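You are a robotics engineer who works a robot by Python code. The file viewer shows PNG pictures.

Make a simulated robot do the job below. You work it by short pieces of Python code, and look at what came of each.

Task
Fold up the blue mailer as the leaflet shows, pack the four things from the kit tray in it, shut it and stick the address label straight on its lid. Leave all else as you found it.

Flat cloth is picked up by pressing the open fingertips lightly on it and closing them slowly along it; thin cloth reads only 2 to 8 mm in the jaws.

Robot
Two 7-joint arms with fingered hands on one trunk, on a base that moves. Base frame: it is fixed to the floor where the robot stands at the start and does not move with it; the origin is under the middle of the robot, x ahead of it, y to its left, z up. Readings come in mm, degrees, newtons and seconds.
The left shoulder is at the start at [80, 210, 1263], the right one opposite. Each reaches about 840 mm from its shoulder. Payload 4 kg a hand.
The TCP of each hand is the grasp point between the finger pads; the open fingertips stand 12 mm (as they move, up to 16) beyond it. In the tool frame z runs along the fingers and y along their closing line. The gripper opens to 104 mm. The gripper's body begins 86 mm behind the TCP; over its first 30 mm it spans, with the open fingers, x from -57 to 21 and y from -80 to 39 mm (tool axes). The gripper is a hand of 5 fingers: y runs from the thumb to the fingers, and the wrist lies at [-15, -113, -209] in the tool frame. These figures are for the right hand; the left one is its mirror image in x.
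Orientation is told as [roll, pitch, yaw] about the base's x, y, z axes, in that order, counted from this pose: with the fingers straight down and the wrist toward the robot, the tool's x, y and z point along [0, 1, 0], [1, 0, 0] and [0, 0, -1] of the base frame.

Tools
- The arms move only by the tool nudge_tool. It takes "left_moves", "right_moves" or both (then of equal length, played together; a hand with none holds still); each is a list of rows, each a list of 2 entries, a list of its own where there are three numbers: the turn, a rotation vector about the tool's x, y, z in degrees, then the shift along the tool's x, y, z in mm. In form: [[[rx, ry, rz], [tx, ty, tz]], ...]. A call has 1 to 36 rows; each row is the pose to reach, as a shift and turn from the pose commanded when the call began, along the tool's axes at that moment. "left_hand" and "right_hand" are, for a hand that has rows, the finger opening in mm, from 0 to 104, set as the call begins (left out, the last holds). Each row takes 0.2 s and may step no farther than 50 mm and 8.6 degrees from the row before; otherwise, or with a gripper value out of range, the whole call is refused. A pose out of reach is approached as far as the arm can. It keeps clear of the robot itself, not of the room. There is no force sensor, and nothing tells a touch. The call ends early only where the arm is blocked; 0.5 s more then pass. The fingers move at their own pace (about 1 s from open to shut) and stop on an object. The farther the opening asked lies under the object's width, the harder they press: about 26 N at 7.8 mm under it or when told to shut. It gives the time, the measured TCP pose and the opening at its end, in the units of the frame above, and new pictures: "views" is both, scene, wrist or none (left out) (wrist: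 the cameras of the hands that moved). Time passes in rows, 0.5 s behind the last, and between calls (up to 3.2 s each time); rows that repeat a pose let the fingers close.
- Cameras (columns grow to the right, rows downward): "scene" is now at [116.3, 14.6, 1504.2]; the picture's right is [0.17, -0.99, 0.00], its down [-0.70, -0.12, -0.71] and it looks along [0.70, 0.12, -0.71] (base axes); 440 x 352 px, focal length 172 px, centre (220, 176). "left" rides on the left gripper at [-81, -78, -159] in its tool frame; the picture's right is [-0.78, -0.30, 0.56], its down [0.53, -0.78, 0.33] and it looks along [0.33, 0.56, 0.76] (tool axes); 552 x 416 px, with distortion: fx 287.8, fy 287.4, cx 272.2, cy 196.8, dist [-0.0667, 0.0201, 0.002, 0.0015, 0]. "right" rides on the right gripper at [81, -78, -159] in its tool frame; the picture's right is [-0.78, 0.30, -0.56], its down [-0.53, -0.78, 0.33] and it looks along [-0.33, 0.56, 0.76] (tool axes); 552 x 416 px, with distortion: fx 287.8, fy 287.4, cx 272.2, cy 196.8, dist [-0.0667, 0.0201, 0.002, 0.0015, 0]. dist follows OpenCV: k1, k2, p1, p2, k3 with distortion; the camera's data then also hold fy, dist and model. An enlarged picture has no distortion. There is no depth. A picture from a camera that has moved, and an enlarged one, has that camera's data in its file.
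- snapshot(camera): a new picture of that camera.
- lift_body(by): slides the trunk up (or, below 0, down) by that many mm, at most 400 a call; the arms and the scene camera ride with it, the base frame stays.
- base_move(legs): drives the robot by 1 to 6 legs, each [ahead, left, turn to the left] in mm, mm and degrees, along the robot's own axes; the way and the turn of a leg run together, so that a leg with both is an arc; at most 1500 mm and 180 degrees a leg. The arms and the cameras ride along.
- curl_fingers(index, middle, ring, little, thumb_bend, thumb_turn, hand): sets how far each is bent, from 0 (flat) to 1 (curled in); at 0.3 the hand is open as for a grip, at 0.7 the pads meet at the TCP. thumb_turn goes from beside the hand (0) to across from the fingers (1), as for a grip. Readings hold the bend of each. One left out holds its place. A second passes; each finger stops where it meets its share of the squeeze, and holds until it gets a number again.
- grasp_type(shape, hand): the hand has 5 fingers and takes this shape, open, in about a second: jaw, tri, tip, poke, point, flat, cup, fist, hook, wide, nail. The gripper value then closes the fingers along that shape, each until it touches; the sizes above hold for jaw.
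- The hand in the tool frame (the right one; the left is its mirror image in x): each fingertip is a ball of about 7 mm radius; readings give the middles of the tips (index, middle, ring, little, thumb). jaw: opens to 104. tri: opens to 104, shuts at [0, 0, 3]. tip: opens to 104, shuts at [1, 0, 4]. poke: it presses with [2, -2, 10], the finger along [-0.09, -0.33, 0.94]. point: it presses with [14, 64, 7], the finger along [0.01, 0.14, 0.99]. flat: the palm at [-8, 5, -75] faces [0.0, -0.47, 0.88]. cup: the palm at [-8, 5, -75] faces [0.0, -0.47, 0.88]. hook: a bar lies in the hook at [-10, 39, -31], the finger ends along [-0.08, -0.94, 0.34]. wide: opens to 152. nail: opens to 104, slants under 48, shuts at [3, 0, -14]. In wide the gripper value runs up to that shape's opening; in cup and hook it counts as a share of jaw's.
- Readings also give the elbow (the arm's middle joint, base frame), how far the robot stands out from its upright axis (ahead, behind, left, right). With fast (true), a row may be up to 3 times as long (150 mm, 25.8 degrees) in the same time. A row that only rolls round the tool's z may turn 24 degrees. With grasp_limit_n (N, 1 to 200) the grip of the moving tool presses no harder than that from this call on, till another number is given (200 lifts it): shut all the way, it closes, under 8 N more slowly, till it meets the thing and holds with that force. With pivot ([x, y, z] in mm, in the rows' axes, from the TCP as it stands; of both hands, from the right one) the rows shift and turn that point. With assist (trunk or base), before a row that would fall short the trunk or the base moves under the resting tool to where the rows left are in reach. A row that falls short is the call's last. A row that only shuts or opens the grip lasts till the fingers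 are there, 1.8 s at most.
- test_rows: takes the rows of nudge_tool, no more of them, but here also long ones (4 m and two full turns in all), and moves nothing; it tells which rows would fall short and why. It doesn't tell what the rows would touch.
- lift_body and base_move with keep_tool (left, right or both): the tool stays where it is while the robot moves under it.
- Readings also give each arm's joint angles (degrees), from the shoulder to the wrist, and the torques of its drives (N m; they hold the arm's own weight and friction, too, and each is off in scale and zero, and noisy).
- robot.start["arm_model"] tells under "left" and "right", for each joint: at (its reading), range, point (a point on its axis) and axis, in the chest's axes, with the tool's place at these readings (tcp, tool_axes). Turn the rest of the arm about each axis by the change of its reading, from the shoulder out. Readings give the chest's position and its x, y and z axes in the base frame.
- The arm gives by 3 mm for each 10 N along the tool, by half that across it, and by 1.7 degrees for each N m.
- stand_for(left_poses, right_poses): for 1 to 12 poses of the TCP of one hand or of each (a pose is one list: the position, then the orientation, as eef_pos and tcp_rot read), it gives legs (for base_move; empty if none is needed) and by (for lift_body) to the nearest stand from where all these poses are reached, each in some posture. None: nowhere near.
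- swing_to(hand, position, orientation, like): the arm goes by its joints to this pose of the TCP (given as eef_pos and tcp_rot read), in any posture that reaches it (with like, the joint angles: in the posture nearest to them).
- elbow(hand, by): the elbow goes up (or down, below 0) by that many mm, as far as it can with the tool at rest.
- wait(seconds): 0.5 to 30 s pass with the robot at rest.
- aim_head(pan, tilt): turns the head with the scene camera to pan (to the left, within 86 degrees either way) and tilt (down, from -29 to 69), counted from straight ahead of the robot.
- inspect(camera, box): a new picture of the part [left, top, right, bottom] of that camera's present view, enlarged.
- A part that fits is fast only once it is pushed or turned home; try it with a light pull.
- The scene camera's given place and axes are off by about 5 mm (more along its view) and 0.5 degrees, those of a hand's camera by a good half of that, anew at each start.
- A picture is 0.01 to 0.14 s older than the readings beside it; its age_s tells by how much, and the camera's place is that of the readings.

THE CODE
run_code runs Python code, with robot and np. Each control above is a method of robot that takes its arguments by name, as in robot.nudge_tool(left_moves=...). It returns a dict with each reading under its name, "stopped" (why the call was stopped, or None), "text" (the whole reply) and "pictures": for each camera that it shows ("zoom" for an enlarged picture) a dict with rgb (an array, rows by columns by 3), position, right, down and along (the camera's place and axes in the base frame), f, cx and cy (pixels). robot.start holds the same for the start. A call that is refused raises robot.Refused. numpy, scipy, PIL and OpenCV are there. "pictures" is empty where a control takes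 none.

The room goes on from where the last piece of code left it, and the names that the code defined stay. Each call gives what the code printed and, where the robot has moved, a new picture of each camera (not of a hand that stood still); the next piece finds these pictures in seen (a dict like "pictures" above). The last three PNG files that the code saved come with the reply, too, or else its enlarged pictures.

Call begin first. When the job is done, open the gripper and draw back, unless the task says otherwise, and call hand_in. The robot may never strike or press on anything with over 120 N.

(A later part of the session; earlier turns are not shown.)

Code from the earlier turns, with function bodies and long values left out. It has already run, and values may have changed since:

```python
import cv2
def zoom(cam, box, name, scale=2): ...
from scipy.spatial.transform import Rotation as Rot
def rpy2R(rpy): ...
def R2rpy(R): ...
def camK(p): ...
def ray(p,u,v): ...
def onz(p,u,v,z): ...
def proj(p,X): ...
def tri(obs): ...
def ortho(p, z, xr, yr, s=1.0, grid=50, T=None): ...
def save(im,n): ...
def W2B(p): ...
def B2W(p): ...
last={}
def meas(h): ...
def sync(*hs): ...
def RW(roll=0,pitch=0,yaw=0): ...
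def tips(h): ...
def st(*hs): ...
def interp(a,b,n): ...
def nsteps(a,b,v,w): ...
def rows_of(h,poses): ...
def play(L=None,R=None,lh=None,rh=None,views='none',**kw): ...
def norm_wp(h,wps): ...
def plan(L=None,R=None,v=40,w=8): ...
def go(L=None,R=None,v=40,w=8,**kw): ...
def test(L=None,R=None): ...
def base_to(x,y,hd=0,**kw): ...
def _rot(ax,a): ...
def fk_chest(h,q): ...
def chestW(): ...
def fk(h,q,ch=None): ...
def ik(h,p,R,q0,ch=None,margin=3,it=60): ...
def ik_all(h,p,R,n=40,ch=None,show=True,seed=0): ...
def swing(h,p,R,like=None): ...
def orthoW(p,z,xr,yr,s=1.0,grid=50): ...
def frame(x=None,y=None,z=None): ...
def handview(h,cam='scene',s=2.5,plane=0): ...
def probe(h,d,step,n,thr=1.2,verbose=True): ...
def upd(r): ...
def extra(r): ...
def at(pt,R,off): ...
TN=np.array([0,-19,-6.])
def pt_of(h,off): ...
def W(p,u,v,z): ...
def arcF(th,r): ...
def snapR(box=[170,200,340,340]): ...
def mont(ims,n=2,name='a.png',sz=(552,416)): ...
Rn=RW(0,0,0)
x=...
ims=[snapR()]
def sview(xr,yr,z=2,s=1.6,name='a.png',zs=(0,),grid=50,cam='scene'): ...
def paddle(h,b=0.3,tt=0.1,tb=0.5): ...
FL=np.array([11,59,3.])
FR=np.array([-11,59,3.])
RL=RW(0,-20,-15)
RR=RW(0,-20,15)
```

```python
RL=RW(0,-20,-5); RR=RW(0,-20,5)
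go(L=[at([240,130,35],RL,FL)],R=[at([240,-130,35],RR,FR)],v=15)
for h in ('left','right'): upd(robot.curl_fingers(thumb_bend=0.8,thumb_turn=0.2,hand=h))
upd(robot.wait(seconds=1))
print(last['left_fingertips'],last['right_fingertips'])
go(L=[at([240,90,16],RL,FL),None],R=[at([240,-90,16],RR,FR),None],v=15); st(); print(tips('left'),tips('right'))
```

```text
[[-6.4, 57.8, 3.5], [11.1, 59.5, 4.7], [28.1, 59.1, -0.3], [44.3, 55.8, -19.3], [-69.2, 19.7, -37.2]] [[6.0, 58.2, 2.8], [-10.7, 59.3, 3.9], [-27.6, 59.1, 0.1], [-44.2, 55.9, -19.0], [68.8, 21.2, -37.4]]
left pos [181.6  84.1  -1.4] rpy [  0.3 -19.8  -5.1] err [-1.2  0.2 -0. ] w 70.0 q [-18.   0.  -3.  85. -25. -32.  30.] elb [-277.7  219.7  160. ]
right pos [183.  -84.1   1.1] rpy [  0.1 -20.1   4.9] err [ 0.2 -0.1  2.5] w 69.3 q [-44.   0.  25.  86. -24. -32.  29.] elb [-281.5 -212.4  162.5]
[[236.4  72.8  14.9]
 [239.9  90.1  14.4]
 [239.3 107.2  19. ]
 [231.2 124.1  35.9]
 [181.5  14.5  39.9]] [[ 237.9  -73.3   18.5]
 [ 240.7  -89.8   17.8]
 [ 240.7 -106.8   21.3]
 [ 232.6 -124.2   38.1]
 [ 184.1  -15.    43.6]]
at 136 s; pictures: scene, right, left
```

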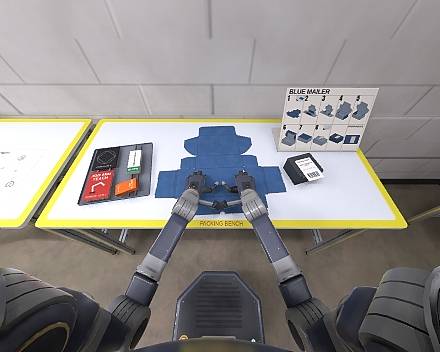

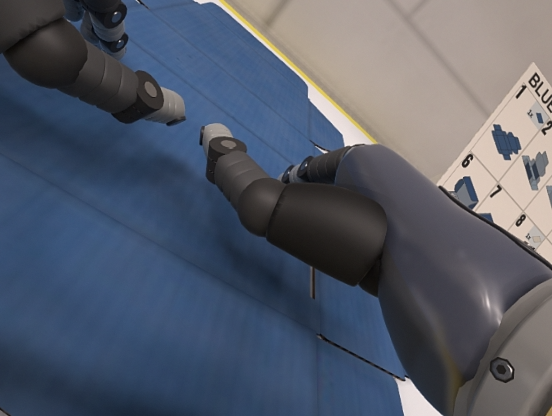

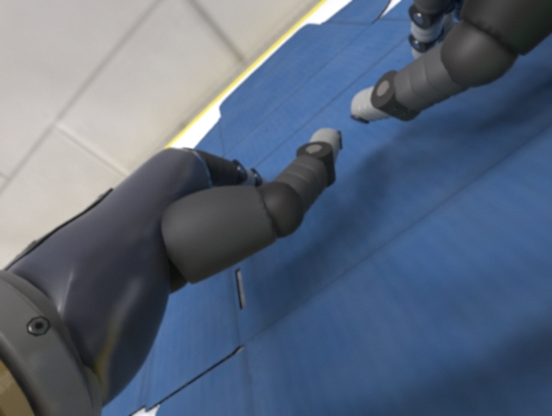

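```python
tq0=(last['left_joint torques'],last['right_joint torques'])
go(L=[at([240,90,5],RL,FL),None],R=[at([240,-90,3],RR,FR),None],v=3); st(); print(tips('left'),tips('right'))
print(tq0,last['left_joint torques'],last['right_joint torques'])
go(L=[at([135,90,5],RW(0,-20,-8),FL),None],R=[at([125,-90,3],RW(0,-20,2),FR),None],v=10); st()
pz=sview((-100,560),(-330,330))
```

```text
left pos [181.3  85.   -8.6] rpy [  0.1 -20.5  -5.1] err [-1.5  1.   3.8] w 70.2 q [-18.   0.  -3.  83. -27. -30.  32.] elb [-277.7  219.7  160. ]
right pos [183.  -84.4  -7. ] rpy [ -0.1 -20.9   4.8] err [ 0.2 -0.4  7.4] w 69.3 q [-44.   0.  25.  83. -26. -29.  31.] elb [-281.5 -212.4  162.5]
[[235.9  73.7   8.4]
 [238.3  91.1   8.5]
 [238.8 108.1  12.4]
 [230.5 125.   29.1]
 [180.6  15.5  33. ]] [[ 236.   -73.1    9.5]
 [ 241.3  -90.5    9.9]
 [ 240.3 -107.3   14. ]
 [ 231.9 -124.6   30.8]
 [ 183.7  -15.2   35.4]]
([0.15, 4.32, 0.74, 10.38, 0.04, 1.11, 0.2], [0.71, 5.46, -0.66, 8.81, -0.11, 1.15, 0.07]) [-0.08, 3.07, 0.26, 7.06, 0.17, 0.47, 0.26] [0.15, 3.19, -1.03, 5.66, 0.05, 0.1, 0.11]
left pos [75.7 87.4 -6.8] rpy [ -0.1 -20.8  -8.2] err [-1.8  0.5  5.6] w 69.9 q [-18. -19.  -7.  98. -35. -26.  39.] elb [-372.4  251.1  184.9]
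right pos [ 68.1 -79.8  -9.4] rpy [ -0.1 -20.6   2.2] err [-0.   1.1  5. ] w 69.3 q [-50. -19.  10.  98. -50. -41.  67.] elb [-337.  -294.9  184.2]
at 140 s; pictures: scene, right, left, a.png
```

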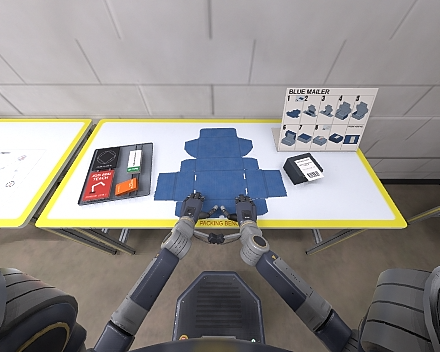

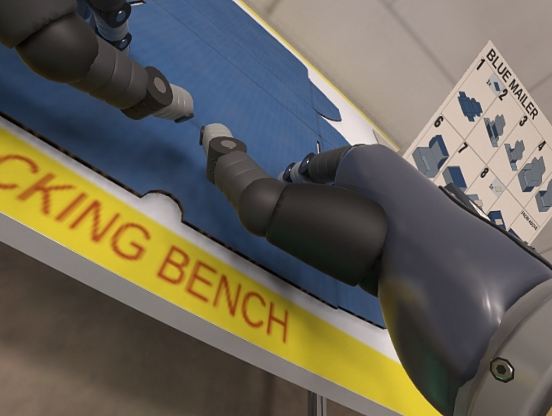

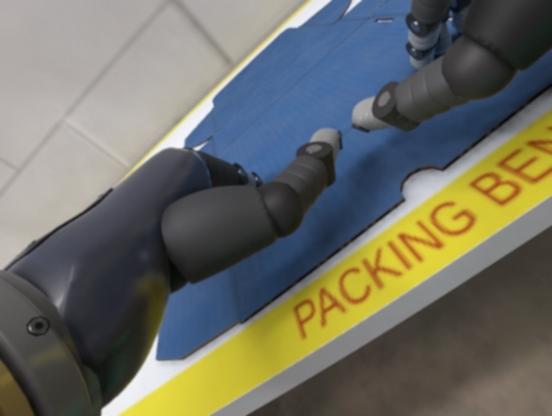

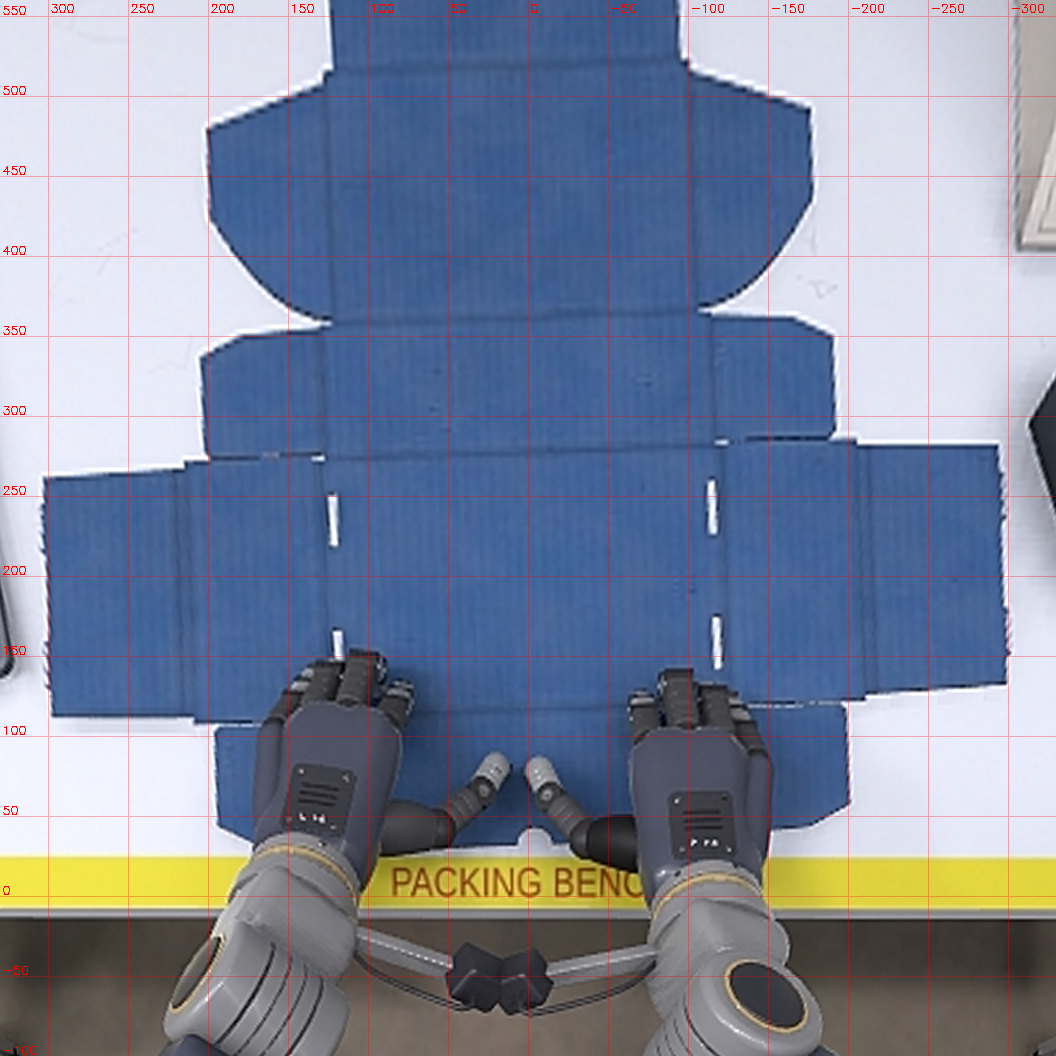

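```python
go(L=[at([135,100,40],RW(0,-20,-8),FL),at([200,150,60],RW(0,-15,0),FL)],R=[at([125,-100,40],RW(0,-20,2),FR),at([200,-150,60],RW(0,-15,0),FR)],v=20)
for h in ('left','right'): upd(robot.grasp_type(shape='flat',hand=h))
upd(robot.wait(seconds=0.5))
ML=np.array(last['left_fingertips'][1]); MR=np.array(last['right_fingertips'][1]); print(ML,MR)
RL=RW(0,-12,0); RR=RW(0,-12,0)
go(L=[at([250,150,18],RL,ML),None],R=[at([250,-150,18],RR,MR),None],v=15); print(tips('left'),tips('right'));print(last['left_joint torques'],last['right_joint torques'])
go(L=[at([250,150,5],RL,ML),None],R=[at([250,-150,3],RR,MR),None],v=3); print(tips('left'),tips('right'));print(last['left_joint torques'],last['right_joint torques'])
go(L=[at([205,150,5],RL,ML),None],R=[at([195,-150,3],RR,MR),None],v=8); st()
pz=sview((-100,560),(-330,330))
```

```text
[ 10.4 106.  -19.7] [-11.7 105.6 -18.5]
[[236.3 127.5  16.6]
 [249.1 148.9  18.7]
 [240.8 172.2  23.4]
 [213.7 192.2  26. ]
 [194.7  97.9  34.7]] [[ 240.1 -127.4   22.7]
 [ 250.8 -150.7   19.2]
 [ 241.6 -171.9   22.4]
 [ 217.8 -194.2   30.9]
 [ 197.4  -97.6   37.2]]
[0.28, 3.2, 0.77, 10.09, -0.02, 1.14, 0.26] [0.46, 3.91, -0.29, 8.85, -0.23, 1.04, 0.11]
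[[238.1 127.2  10.7]
 [249.2 150.7   6.8]
 [241.  173.3  10.3]
 [213.9 193.3  12.8]
 [194.9  98.9  21.4]] [[ 240.6 -126.4    9.5]
 [ 252.1 -148.7    8.9]
 [ 242.9 -169.6    9.8]
 [ 218.4 -193.3   17.6]
 [ 197.7  -96.7   23.6]]
[0.28, 3.35, 0.82, 9.03, -0.03, 0.72, 0.29] [0.59, 3.5, -0.32, 7.57, -0.19, 0.78, 0.13]
left pos [105.1 139.7 -33.6] rpy [  0.  -12.5   0.1] err [-0.3  0.1  2.7] w 95.9 q [-18. -12.   2.  93. -21. -35.  29.] elb [-337.8  237.8  171.8]
right pos [  96.1 -138.2  -34.1] rpy [  0.2 -12.4   0.1] err [0.6 0.1 3. ] w 96.1 q [-50. -16.  25.  95. -24. -37.  42.] elb [-332.5 -278.1  179.1]
at 150 s; pictures: scene, right, left, a.png
```

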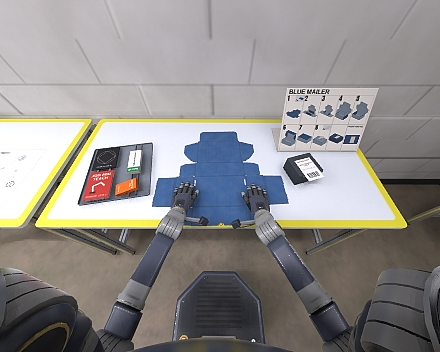

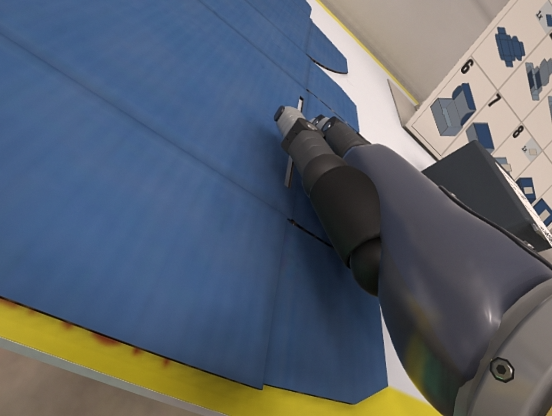

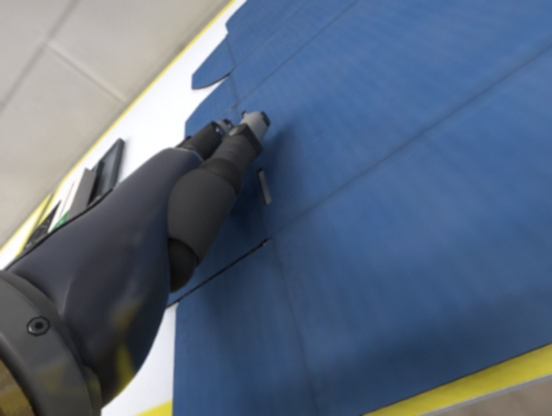

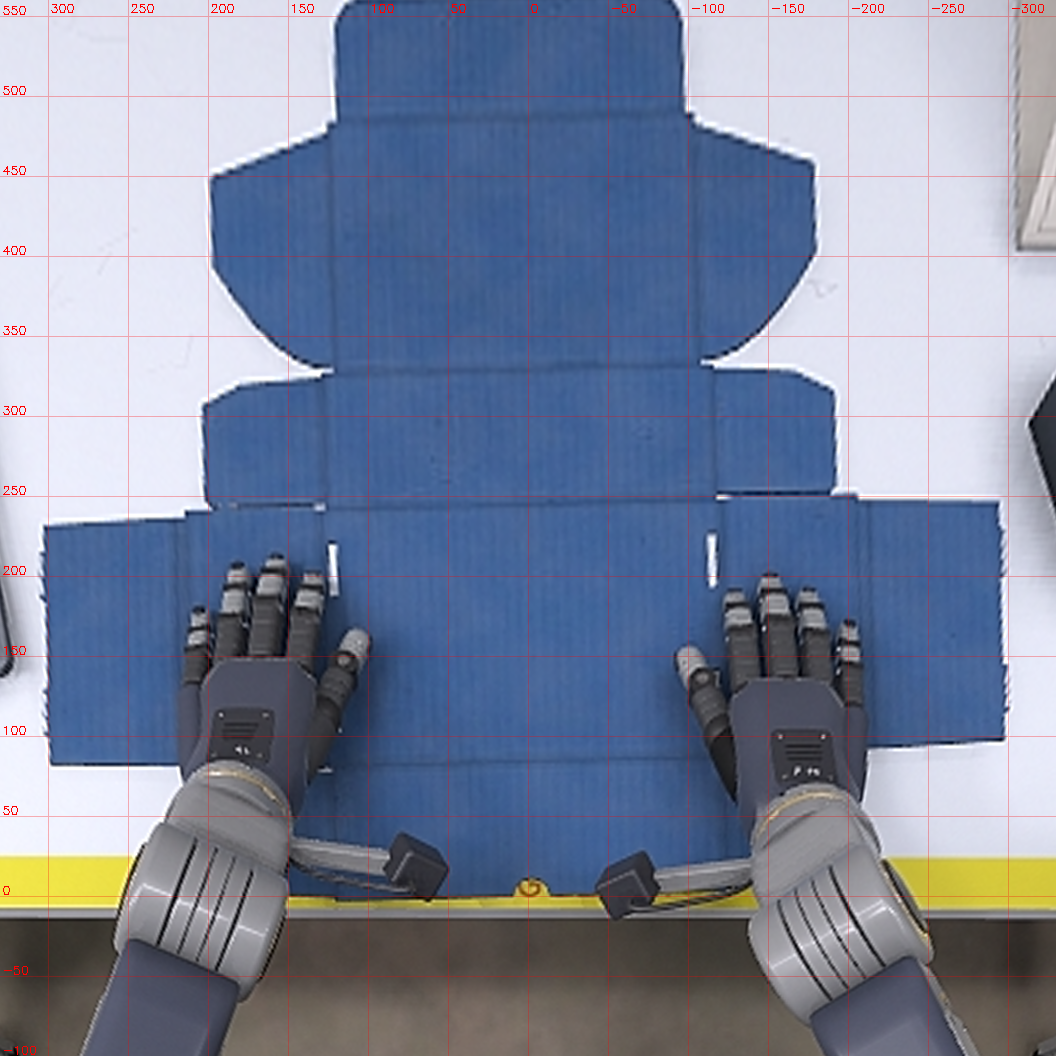

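```python
go(L=[at([205,150,25],RL,ML),at([225,150,25],RL,ML),at([225,150,5],RL,ML)],R=[at([195,-150,25],RR,MR),at([230,-150,25],RR,MR),at([230,-150,3],RR,MR)],v=10)
go(L=[at([140,150,5],RL,ML),None],R=[at([115,-150,3],RR,MR),None],v=8); st()
pz=sview((-100,560),(-330,330))
```

```text
left pos [ 39.7 140.9 -34. ] rpy [  0.1 -12.5   0.1] err [-0.7  1.3  2.3] w 95.9 q [-19. -24.  -2. 101. -30. -33.  39.] elb [-396.5  257.   196.5]
right pos [  14.6 -137.4  -33.6] rpy [  0.1 -12.3   0.1] err [-0.9  0.9  3.5] w 96.1 q [-45. -30.  10. 103. -38. -39.  61.] elb [-381.2 -324.3  211.9]
at 156 s; pictures: scene, right, left, a.png
```

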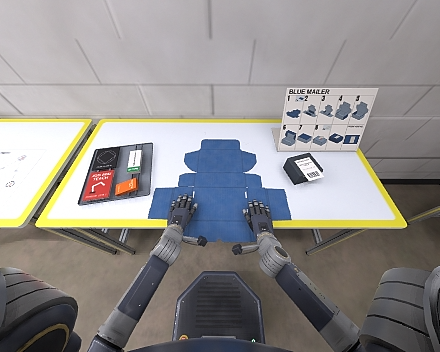

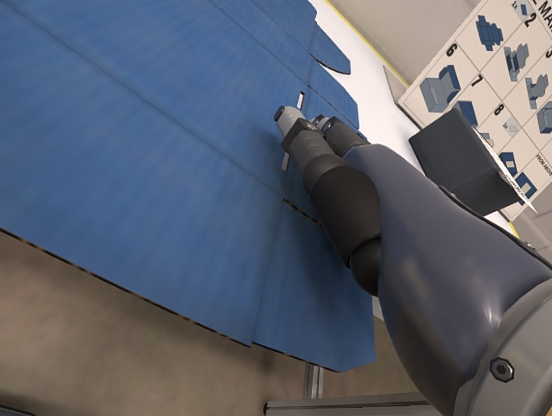

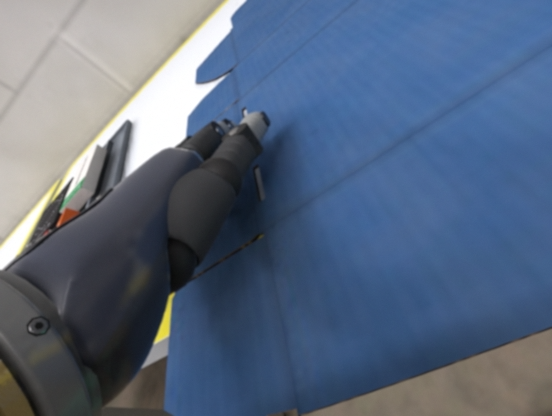

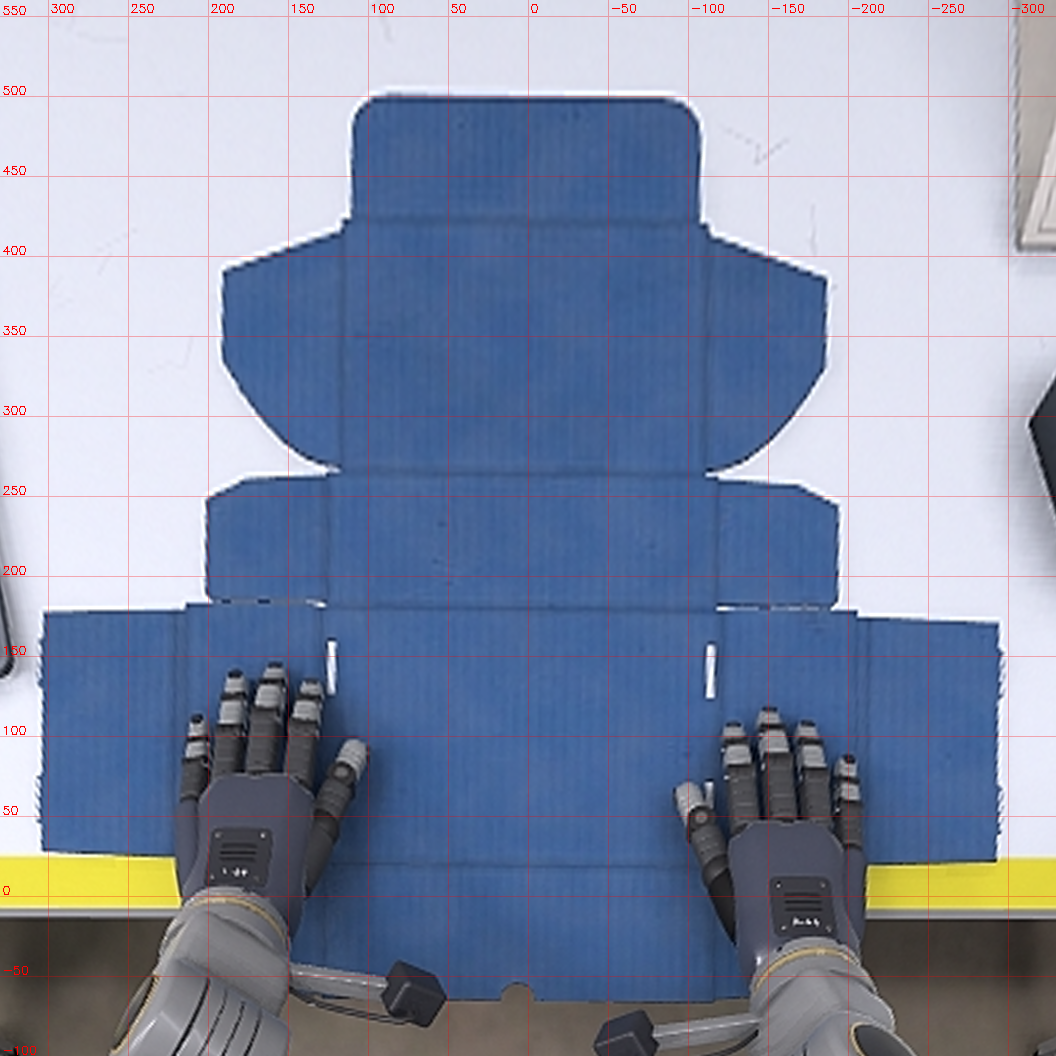

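```python
go(L=[at([140,150,50],RL,ML),at([180,170,70],RL,ML)],R=[at([115,-150,50],RR,MR),at([150,-170,70],RR,MR)],v=20)
base_to(-430,0)
upd(robot.grasp_type(shape='jaw',hand='left')); upd(robot.grasp_type(shape='nail',hand='right'))
go(L=[([100,100,70],RW(0,0,-60)),([135,55,50],RW(0,0,-90)),([135,55,20],None)],R=[([20,-120,70],RW(0,-15,0)),([-20,-90,70],RW(0,-25,0)),None],lh=80,rh=40,v=25)
upd(robot.curl_fingers(index=0,middle=0,ring=0,little=0,hand='right')); upd(robot.wait(seconds=1))
print(last['right_fingertips']); st()
go(L=[([135,55,9],None),None],v=3); st('left'); print(tips('left'))
TC=np.array(last['right_fingertips'][4]); Rt=RW(0,-25,0)
go(R=[at([-90,-60,30],Rt,TC),at([-90,-60,-16],Rt,TC),at([-47,-60,-16],Rt,TC),None],v=15); st('right'); print(tips('right'))
```

```text
base [-431.     1.6] -0.10000000000000142 None
[[10.5, 80.7, -14.6], [-10.2, 50.2, -5.4], [-28.4, 37.7, -12.3], [-42.7, 28.8, -25.1], [0.9, -28.1, -15.0]]
left pos [137.6  54.   20.9] rpy [  0.    0.2 -90. ] err [ 2.6 -1.   0.9] w 82.5 q [-10.  47.  14.  38.  27. -84. -92.] elb [-149.8  172.1  240.3]
right pos [-21.5 -89.6  71.1] rpy [  0.1 -25.   -0. ] err [-1.5  0.4  1.1] w 94.9 q [-53. -22.  11. 112. -48. -50.  63.] elb [-433.1 -309.9  192.2]
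left pos [135.9  55.4  14.1] rpy [  0.2  -0.4 -90. ] err [0.9 0.4 5.1] w 81.9 q [-10.  47.  14.  37.  28. -83. -93.] elb [-149.8  172.1  240.3]
[[130.2   8.8  10.5]
 [146.3   8.2  10.7]
 [164.5   7.8  14.3]
 [179.    7.4  30. ]
 [136.5 102.2  11. ]]
right pos [-15.6 -59.8 -18.2] rpy [  0.1 -24.8   0.1] err [-0.4  1.1 -0.5] w 110.0 q [-54. -16.   8.  92. -62. -44.  82.] elb [-415.6 -288.9  178.3]
[[  60.9  -47.1   45.1]
 [  72.2  -70.7   43.2]
 [  62.3  -92.5   44.5]
 [  37.7 -113.4   47.6]
 [ -48.5  -59.3  -16.2]]
at 172 s; pictures: scene, right, left
```

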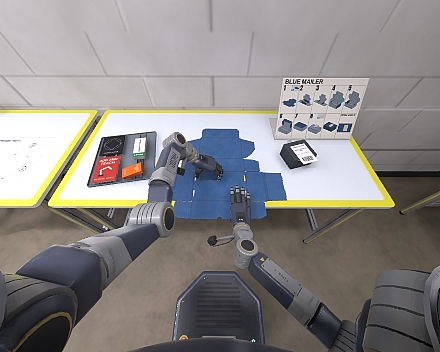

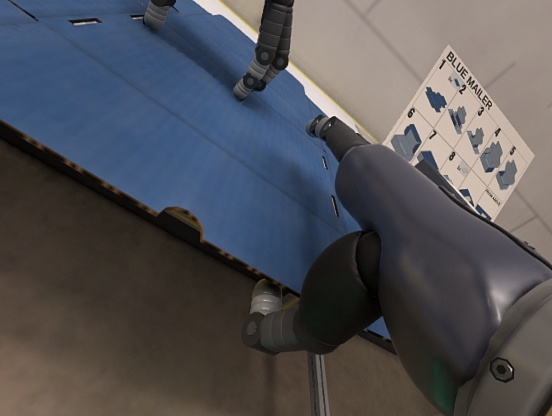

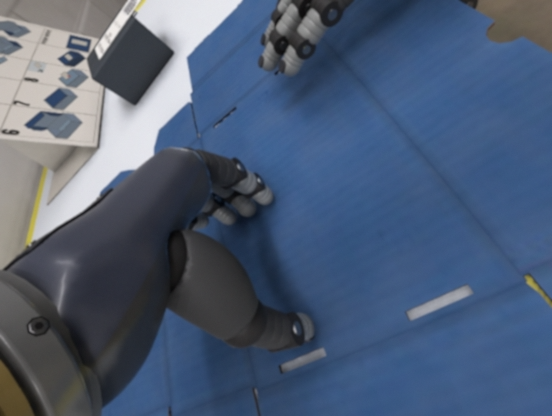

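```python
def arcFront(th,r,y,H=(25,1),off=8.5):
    t=np.radians(th); return np.array([H[0]-r*np.cos(t)-off*np.sin(t),y,H[1]+r*np.sin(t)-off*np.cos(t)])
go(R=[at(arcFront(t,70,-60),Rt,TC) for t in range(0,91,6)]+[None],v=15); print(last['right_joint torques'])
pa=robot.snapshot(camera='left')['pictures']['left']
pz=sview((-80,300),(-250,250),z=None,zs=(0,100),name='a.png')
go(R=[at(arcFront(t,70,-60),Rt,TC) for t in range(90,59,-6)]+[at([-80,-60,60],Rt,TC),None],v=15); print(last['right_joint torques'])
pz=sview((-80,300),(-250,250),z=None,zs=(0,100),name='b.png')
```

```text
[0.48, 6.54, -0.28, 10.08, -1.0, 1.72, 0.25]
[0.84, 1.54, 0.1, 8.59, -0.86, 0.33, 0.05]
at 178 s; pictures: scene, right, a.png, b.png
```

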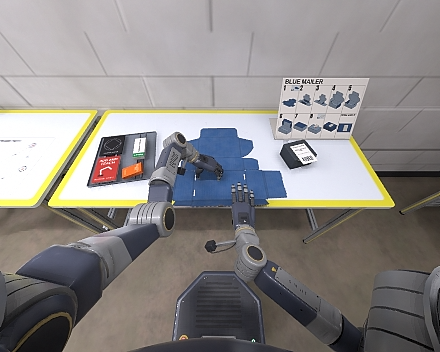

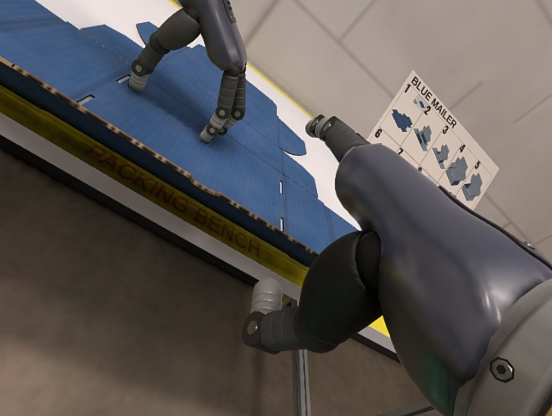

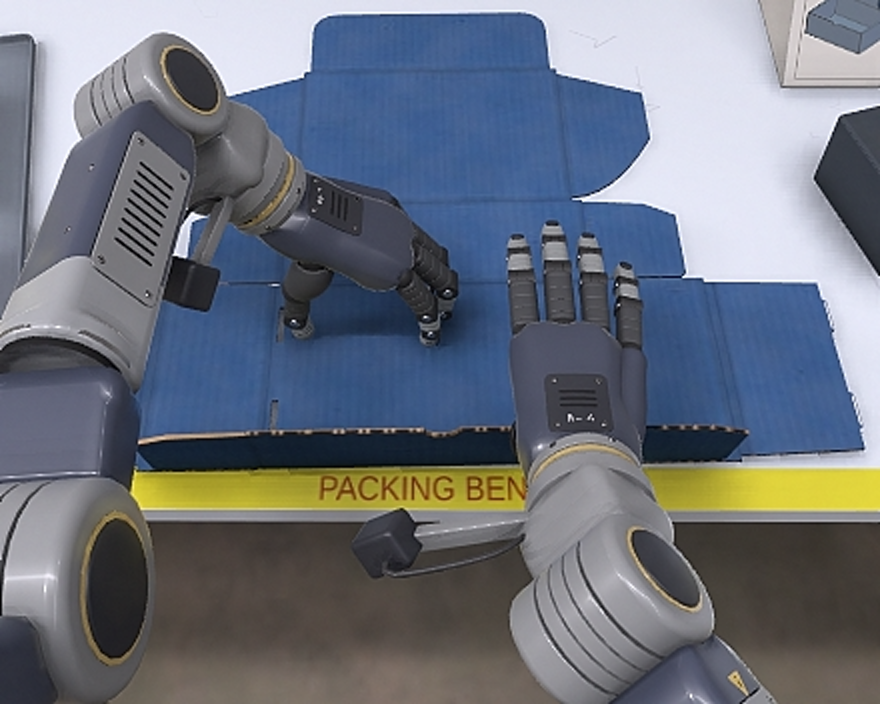

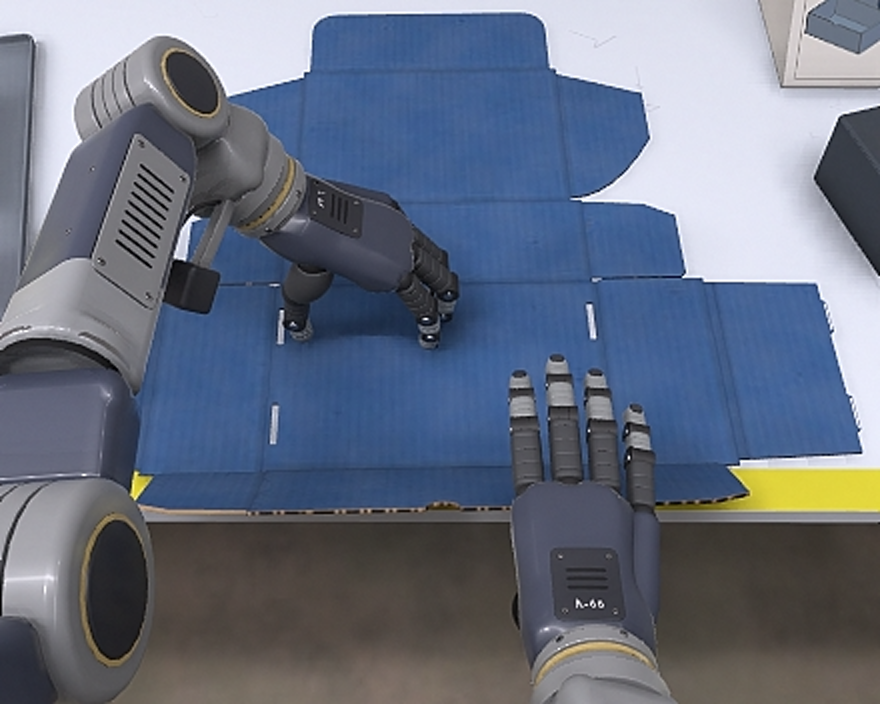

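```python
D=161.5;HW=84.5;LD=157.;TK=78.
def Tm(R=np.eye(3),t=(0,0,0)):
    M=np.eye(4);M[:3,:3]=R;M[:3,3]=t;return M
def hinge(pt,ax,deg):
    R=_rot(np.array(ax,float),np.radians(deg)); pt=np.array(pt,float); return Tm(R,pt-R@pt)
# flat coords; name:(parent,hinge point,axis,outline)
PAN={'base':(None,None,None,[(0,-124.5),(0,124.5),(D,124.5),(D,-124.5)]),
 'F':('base',(0,0,0),(0,1,0),[(0,-122),(-HW,-122),(-HW,-11),(-HW+10,0),(-HW,11),(-HW,122),(0,122)]),
 'B':('base',(D,0,0),(0,-1,0),[(D,-122),(D+HW,-122),(D+HW,122),(D,122)]),
 'lid':('B',(D+HW,0,0),(0,-1,0),[(D+HW,-113.5),(D+HW+LD,-113.5),(D+HW+LD,113.5),(D+HW,113.5)]),
 'tuck':('lid',(D+HW+LD,0,0),(0,-1,0),[(D+HW+LD,-108.5),(D+HW+LD+60,-108.5),(D+HW+LD+73,-102),(D+HW+LD+TK,-88),(D+HW+LD+TK,88),(D+HW+LD+73,102),(D+HW+LD+60,108.5),(D+HW+LD,108.5)])}
for s,n in ((1,'L'),(-1,'R')):
    PAN['tF'+n]=('F',(0,122*s,0),(s,0,0),[(-2,122*s),(-3,197.5*s),(-66,197.5*s),(-78,172*s),(-82,122*s)])
    PAN['tB'+n]=('B',(0,122*s,0),(s,0,0),[(D+2,122*s),(D+3,197.5*s),(D+66,197.5*s),(D+78,172*s),(D+82,122*s)])
    PAN['S'+n]=('base',(0,124.5*s,0),(s,0,0),[(0,124.5*s),(0,209*s),(D,209*s),(D,124.5*s)])
    PAN['b'+n]=('S'+n,(0,209*s,0),(s,0,0),[(3,209*s),(3,216*s),(D-3,216*s),(D-3,209*s)])
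    PAN['I'+n]=('b'+n,(0,216*s,0),(s,0,0),[(3,216*s),(6,298*s),(24,298*s),(24,301*s),(54,301*s),(54,298*s),(D-54,298*s),(D-54,301*s),(D-24,301*s),(D-24,298*s),(D-6,298*s),(D-3,216*s)])
    x0=D+HW
    PAN['d'+n]=('lid',(0,113.5*s,0),(s,0,0),[(x0+2,113.5*s),(x0+6,130*s),(x0+20,151*s),(x0+42,171*s),(x0+69,189*s),(x0+124,189*s),(x0+150,113.5*s)])
M=dict(x=25.,y=5.,yaw=-0.5,z=1.); A={k:0. for k in PAN if k!='base'}
def MT(M): return Tm(Rot.from_euler('xyz',[M.get('roll',0),M.get('pitch',0),M['yaw']],degrees=True).as_matrix(),(M['x'],M['y'],M['z']))
def ptf(n,A_=None,M_=None):
    A_=A_ or A; par,hp,ax,_=PAN[n]
    return MT(M_ or M) if par is None else ptf(par,A_,M_)@hinge(hp,ax,A_[n])
def ppt(n,x,y,z=0,A_=None,M_=None): return (ptf(n,A_,M_)@np.array([x,y,z,1.]))[:3]
def overlay(p,name=None,sc=2,A_=None,M_=None,only=None,off=(0,0,0)):
    im=cv2.resize(p['rgb'],None,fx=sc,fy=sc,interpolation=cv2.INTER_CUBIC)
    for n in (only or PAN):
        o=PAN[n][3]; pts=np.array([ppt(n,x,y,0,A_,M_) for x,y in o+[o[0]]])+off
        dense=np.vstack([np.linspace(pts[i],pts[i+1],6) for i in range(len(pts)-1)])
        uv=(proj(p,W2B(dense))+0.5)*sc-0.5
        for i in range(len(uv)-1):
            if np.abs(uv[i:i+2]).max()<4000: cv2.line(im,tuple(np.round(uv[i]*8).astype(int).tolist()),tuple(np.round(uv[i+1]*8).astype(int).tolist()),(255,60,0),1,cv2.LINE_AA,3)
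    if name: save(im,name)
    return im
from scipy.optimize import least_squares
def fit(obs,free,sc=2,apply=True):
    # obs: (pic,panel,x,y,u,v) with u,v in the x2 picture
    def unpack(v):
        A_=dict(A);M_=dict(M)
        for k,x in zip(free,v): (A_ if k in A else M_)[k]=float(x)
        return A_,M_
    def res(v):
        A_,M_=unpack(v); o=[]
        for p,n,x,y,u,vv in obs:
            X=W2B(ppt(n,x,y,0,A_,M_)+p.get('off',0)); c,r=ray(p,(u+.5)/p.get('sc',sc)-.5,(vv+.5)/p.get('sc',sc)-.5); d=X-c; o+=list(d-r*(d@r))
        return o
    s=least_squares(res,[A[k] if k in A else M.get(k,0) for k in free]); A_,M_=unpack(s.x)
    print({k:round(float(x),1) for k,x in zip(free,s.x)},'res',np.linalg.norm(np.reshape(s.fun,(-1,3)),axis=1))
    if apply: A.update(A_);M.update(M_)
fit([(pz,'base',0,122,265,472),(pz,'base',D,-124.5,597,280),(pz,'SR',D,-209,701,279),(pz,'tuck',D+HW+LD,108.5,313,72),(pz,'F',-HW,122,254,512),(pz,'F',-HW,-11,460,508)],['x','y','yaw','F'])
overlay(pz,'a.png');
```

```text
{'x': 26.2, 'y': -0.7, 'yaw': 1.2, 'F': 45.7} res [2.  1.1 1.3 0.4 3.1 1.4]
at 178 s; pictures: a.png
```

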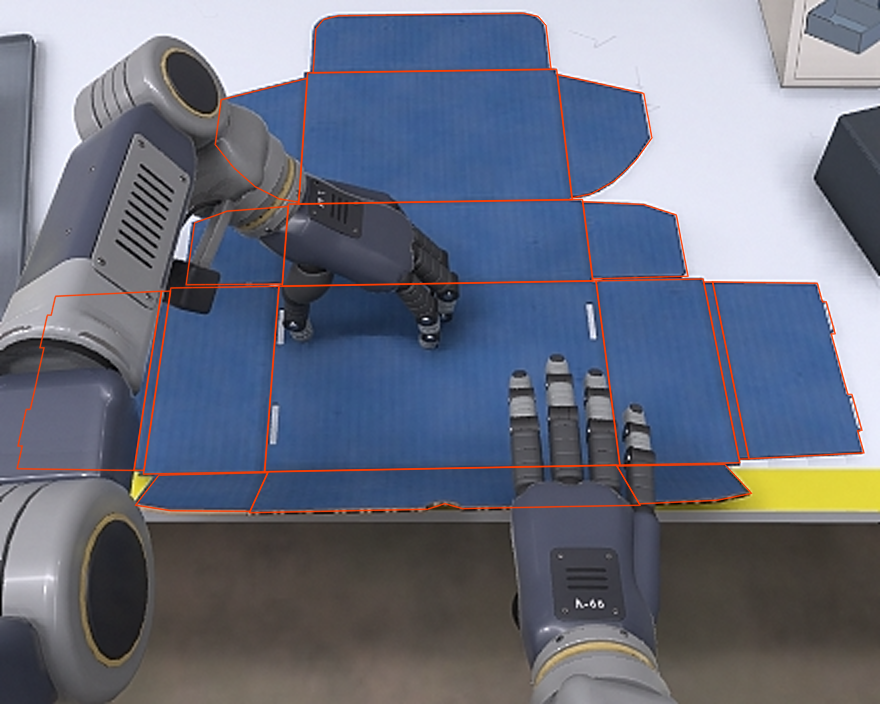

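```python
go(L=[([135,55,6.5],None)],v=3)
Hf=(29,1)
go(R=[at(arcFront(40,70,-55,Hf),Rt,TC)],v=15)
go(R=[at(arcFront(t,70,-55,Hf),RW(0,-25+max(0,t-90)/4.5,0),TC) for t in range(45,136,9)]+[None],v=20); print(last['right_joint torques'],last['left_joint torques'])
pz1=sview((-80,300),(-250,250),z=None,zs=(0,100),name='a.png')
go(R=[at(arcFront(t,70,-55,Hf),Rt,TC) for t in range(125,59,-10)]+[at([-70,-55,60],Rt,TC),None],v=20); print(last['right_joint torques'])
pz=sview((-80,300),(-250,250),z=None,zs=(0,100),name='b.png')
```

```text
[1.47, 7.64, -0.15, 8.43, -0.82, 1.46, 0.09] [0.36, 5.68, -0.08, 3.14, -0.31, -0.25, 0.15]
[0.36, 1.75, 0.03, 8.18, -0.83, 0.38, 0.05]
at 186 s; pictures: scene, right, a.png, b.png
```

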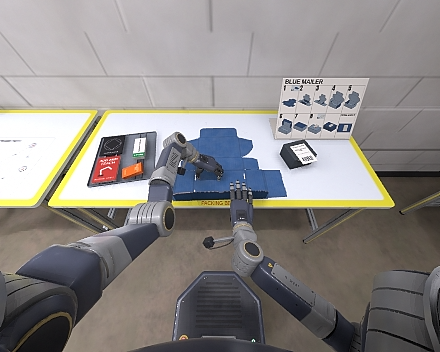

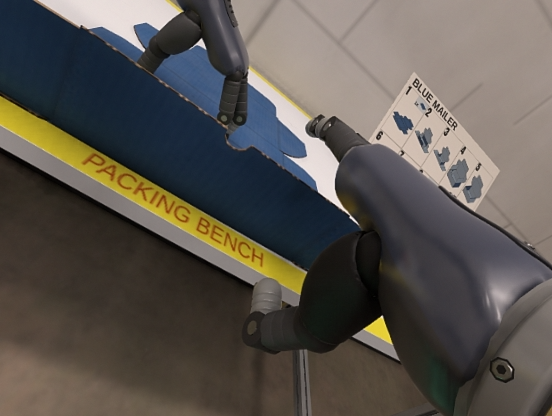

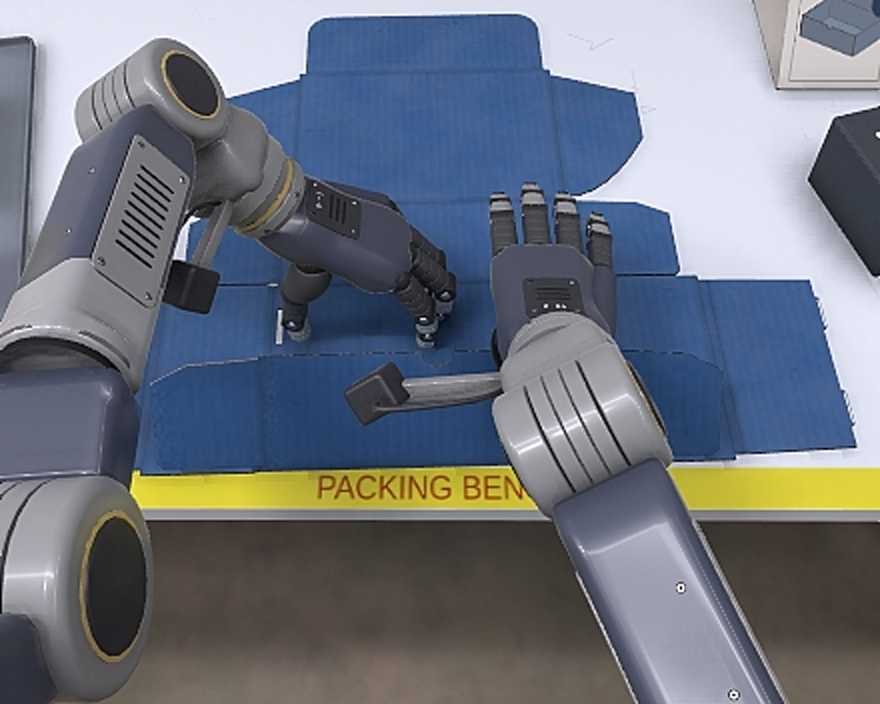

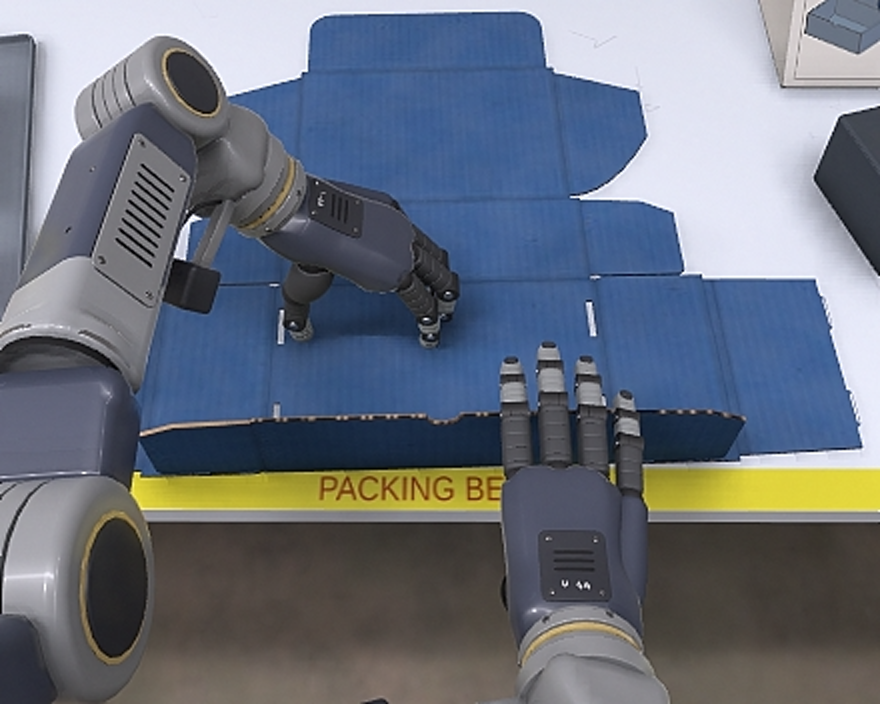

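```python
fit([(pz1,'base',D,124.5,277,285),(pz1,'SR',D,-209,695,276),(pz1,'tuck',D+HW+LD,108.5,307,74),(pz1,'F',-HW,122,259,356),(pz1,'F',-HW,-11,453,349)],['x','y','yaw','F'])
fit([(pz,'base',D,124.5,278,284),(pz,'SR',D,-209,700,275),(pz,'tuck',D+HW+LD,108.5,308,72),(pz,'F',-HW,122,255,422),(pz,'F',-HW,-11,458,415)],['x','y','yaw','F'])
overlay(pz,'a.png');
pr=robot.inspect(camera='right',box=[0,0,340,260])['pictures']['zoom']; overlay(pr,'b.png');
```

```text
{'x': 27.8, 'y': -0.7, 'yaw': 1.7, 'F': 129.5} res [1.2 0.6 0.3 0.7 0.8]
{'x': 28.2, 'y': -1.4, 'yaw': 1.8, 'F': 84.2} res [1.  0.8 0.6 2.4 2.2]
at 186 s; pictures: a.png, b.png
```

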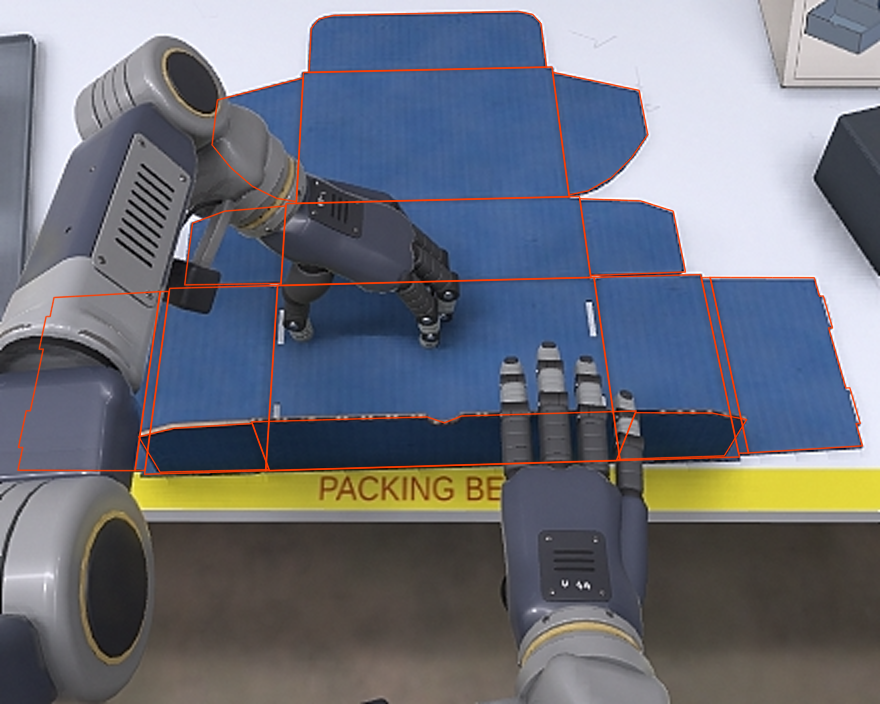

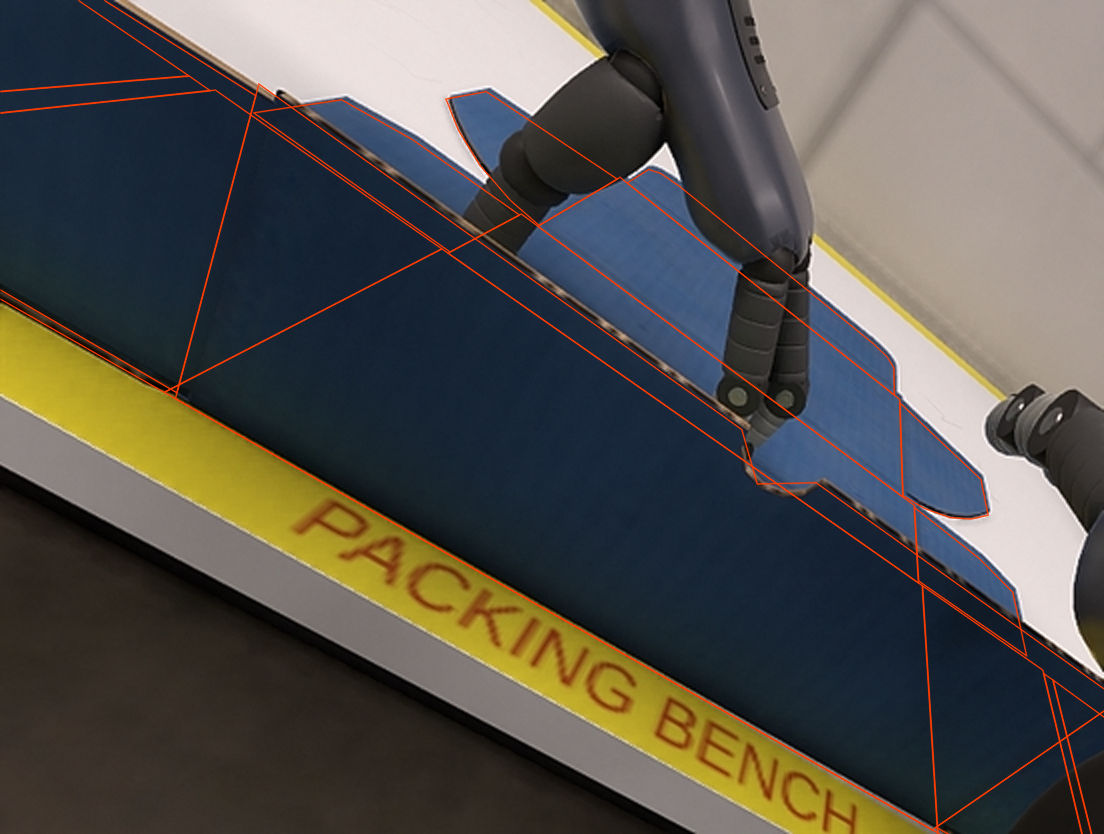

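```python
go(L=[([135,55,60],None),([120,55,150],None),([0,20,170],RW(0,-10,0))],R=[at([-90,-80,70],Rt,TC),at([-90,-200,100],Rt,TC),at([-90,-300,100],Rt,TC)],v=30)
st()
pzL=sview((50,520),(200,680),z=0,s=2,name='a.png')
pzR=sview((130,620),(-700,-200),z=0,s=2,name='b.png')
```

```text
left pos [  1.2  19.5 168.5] rpy [  0.3 -10.1  -0.3] err [ 1.2 -0.5 -1.5] w 79.5 q [-51.  12.  11. 115. -30. -86.  30.] elb [-329.1  179.9  164.7]
right pos [ -58.7 -300.5  100.5] rpy [  0.1 -25.2  -0.3] err [-0.5  0.4  2.2] w 109.6 q [-55. -62.  38. 120. -31. -20.  75.] elb [-515.6 -423.8  334.4]
at 191 s; pictures: scene, right, left, a.png, b.png
```

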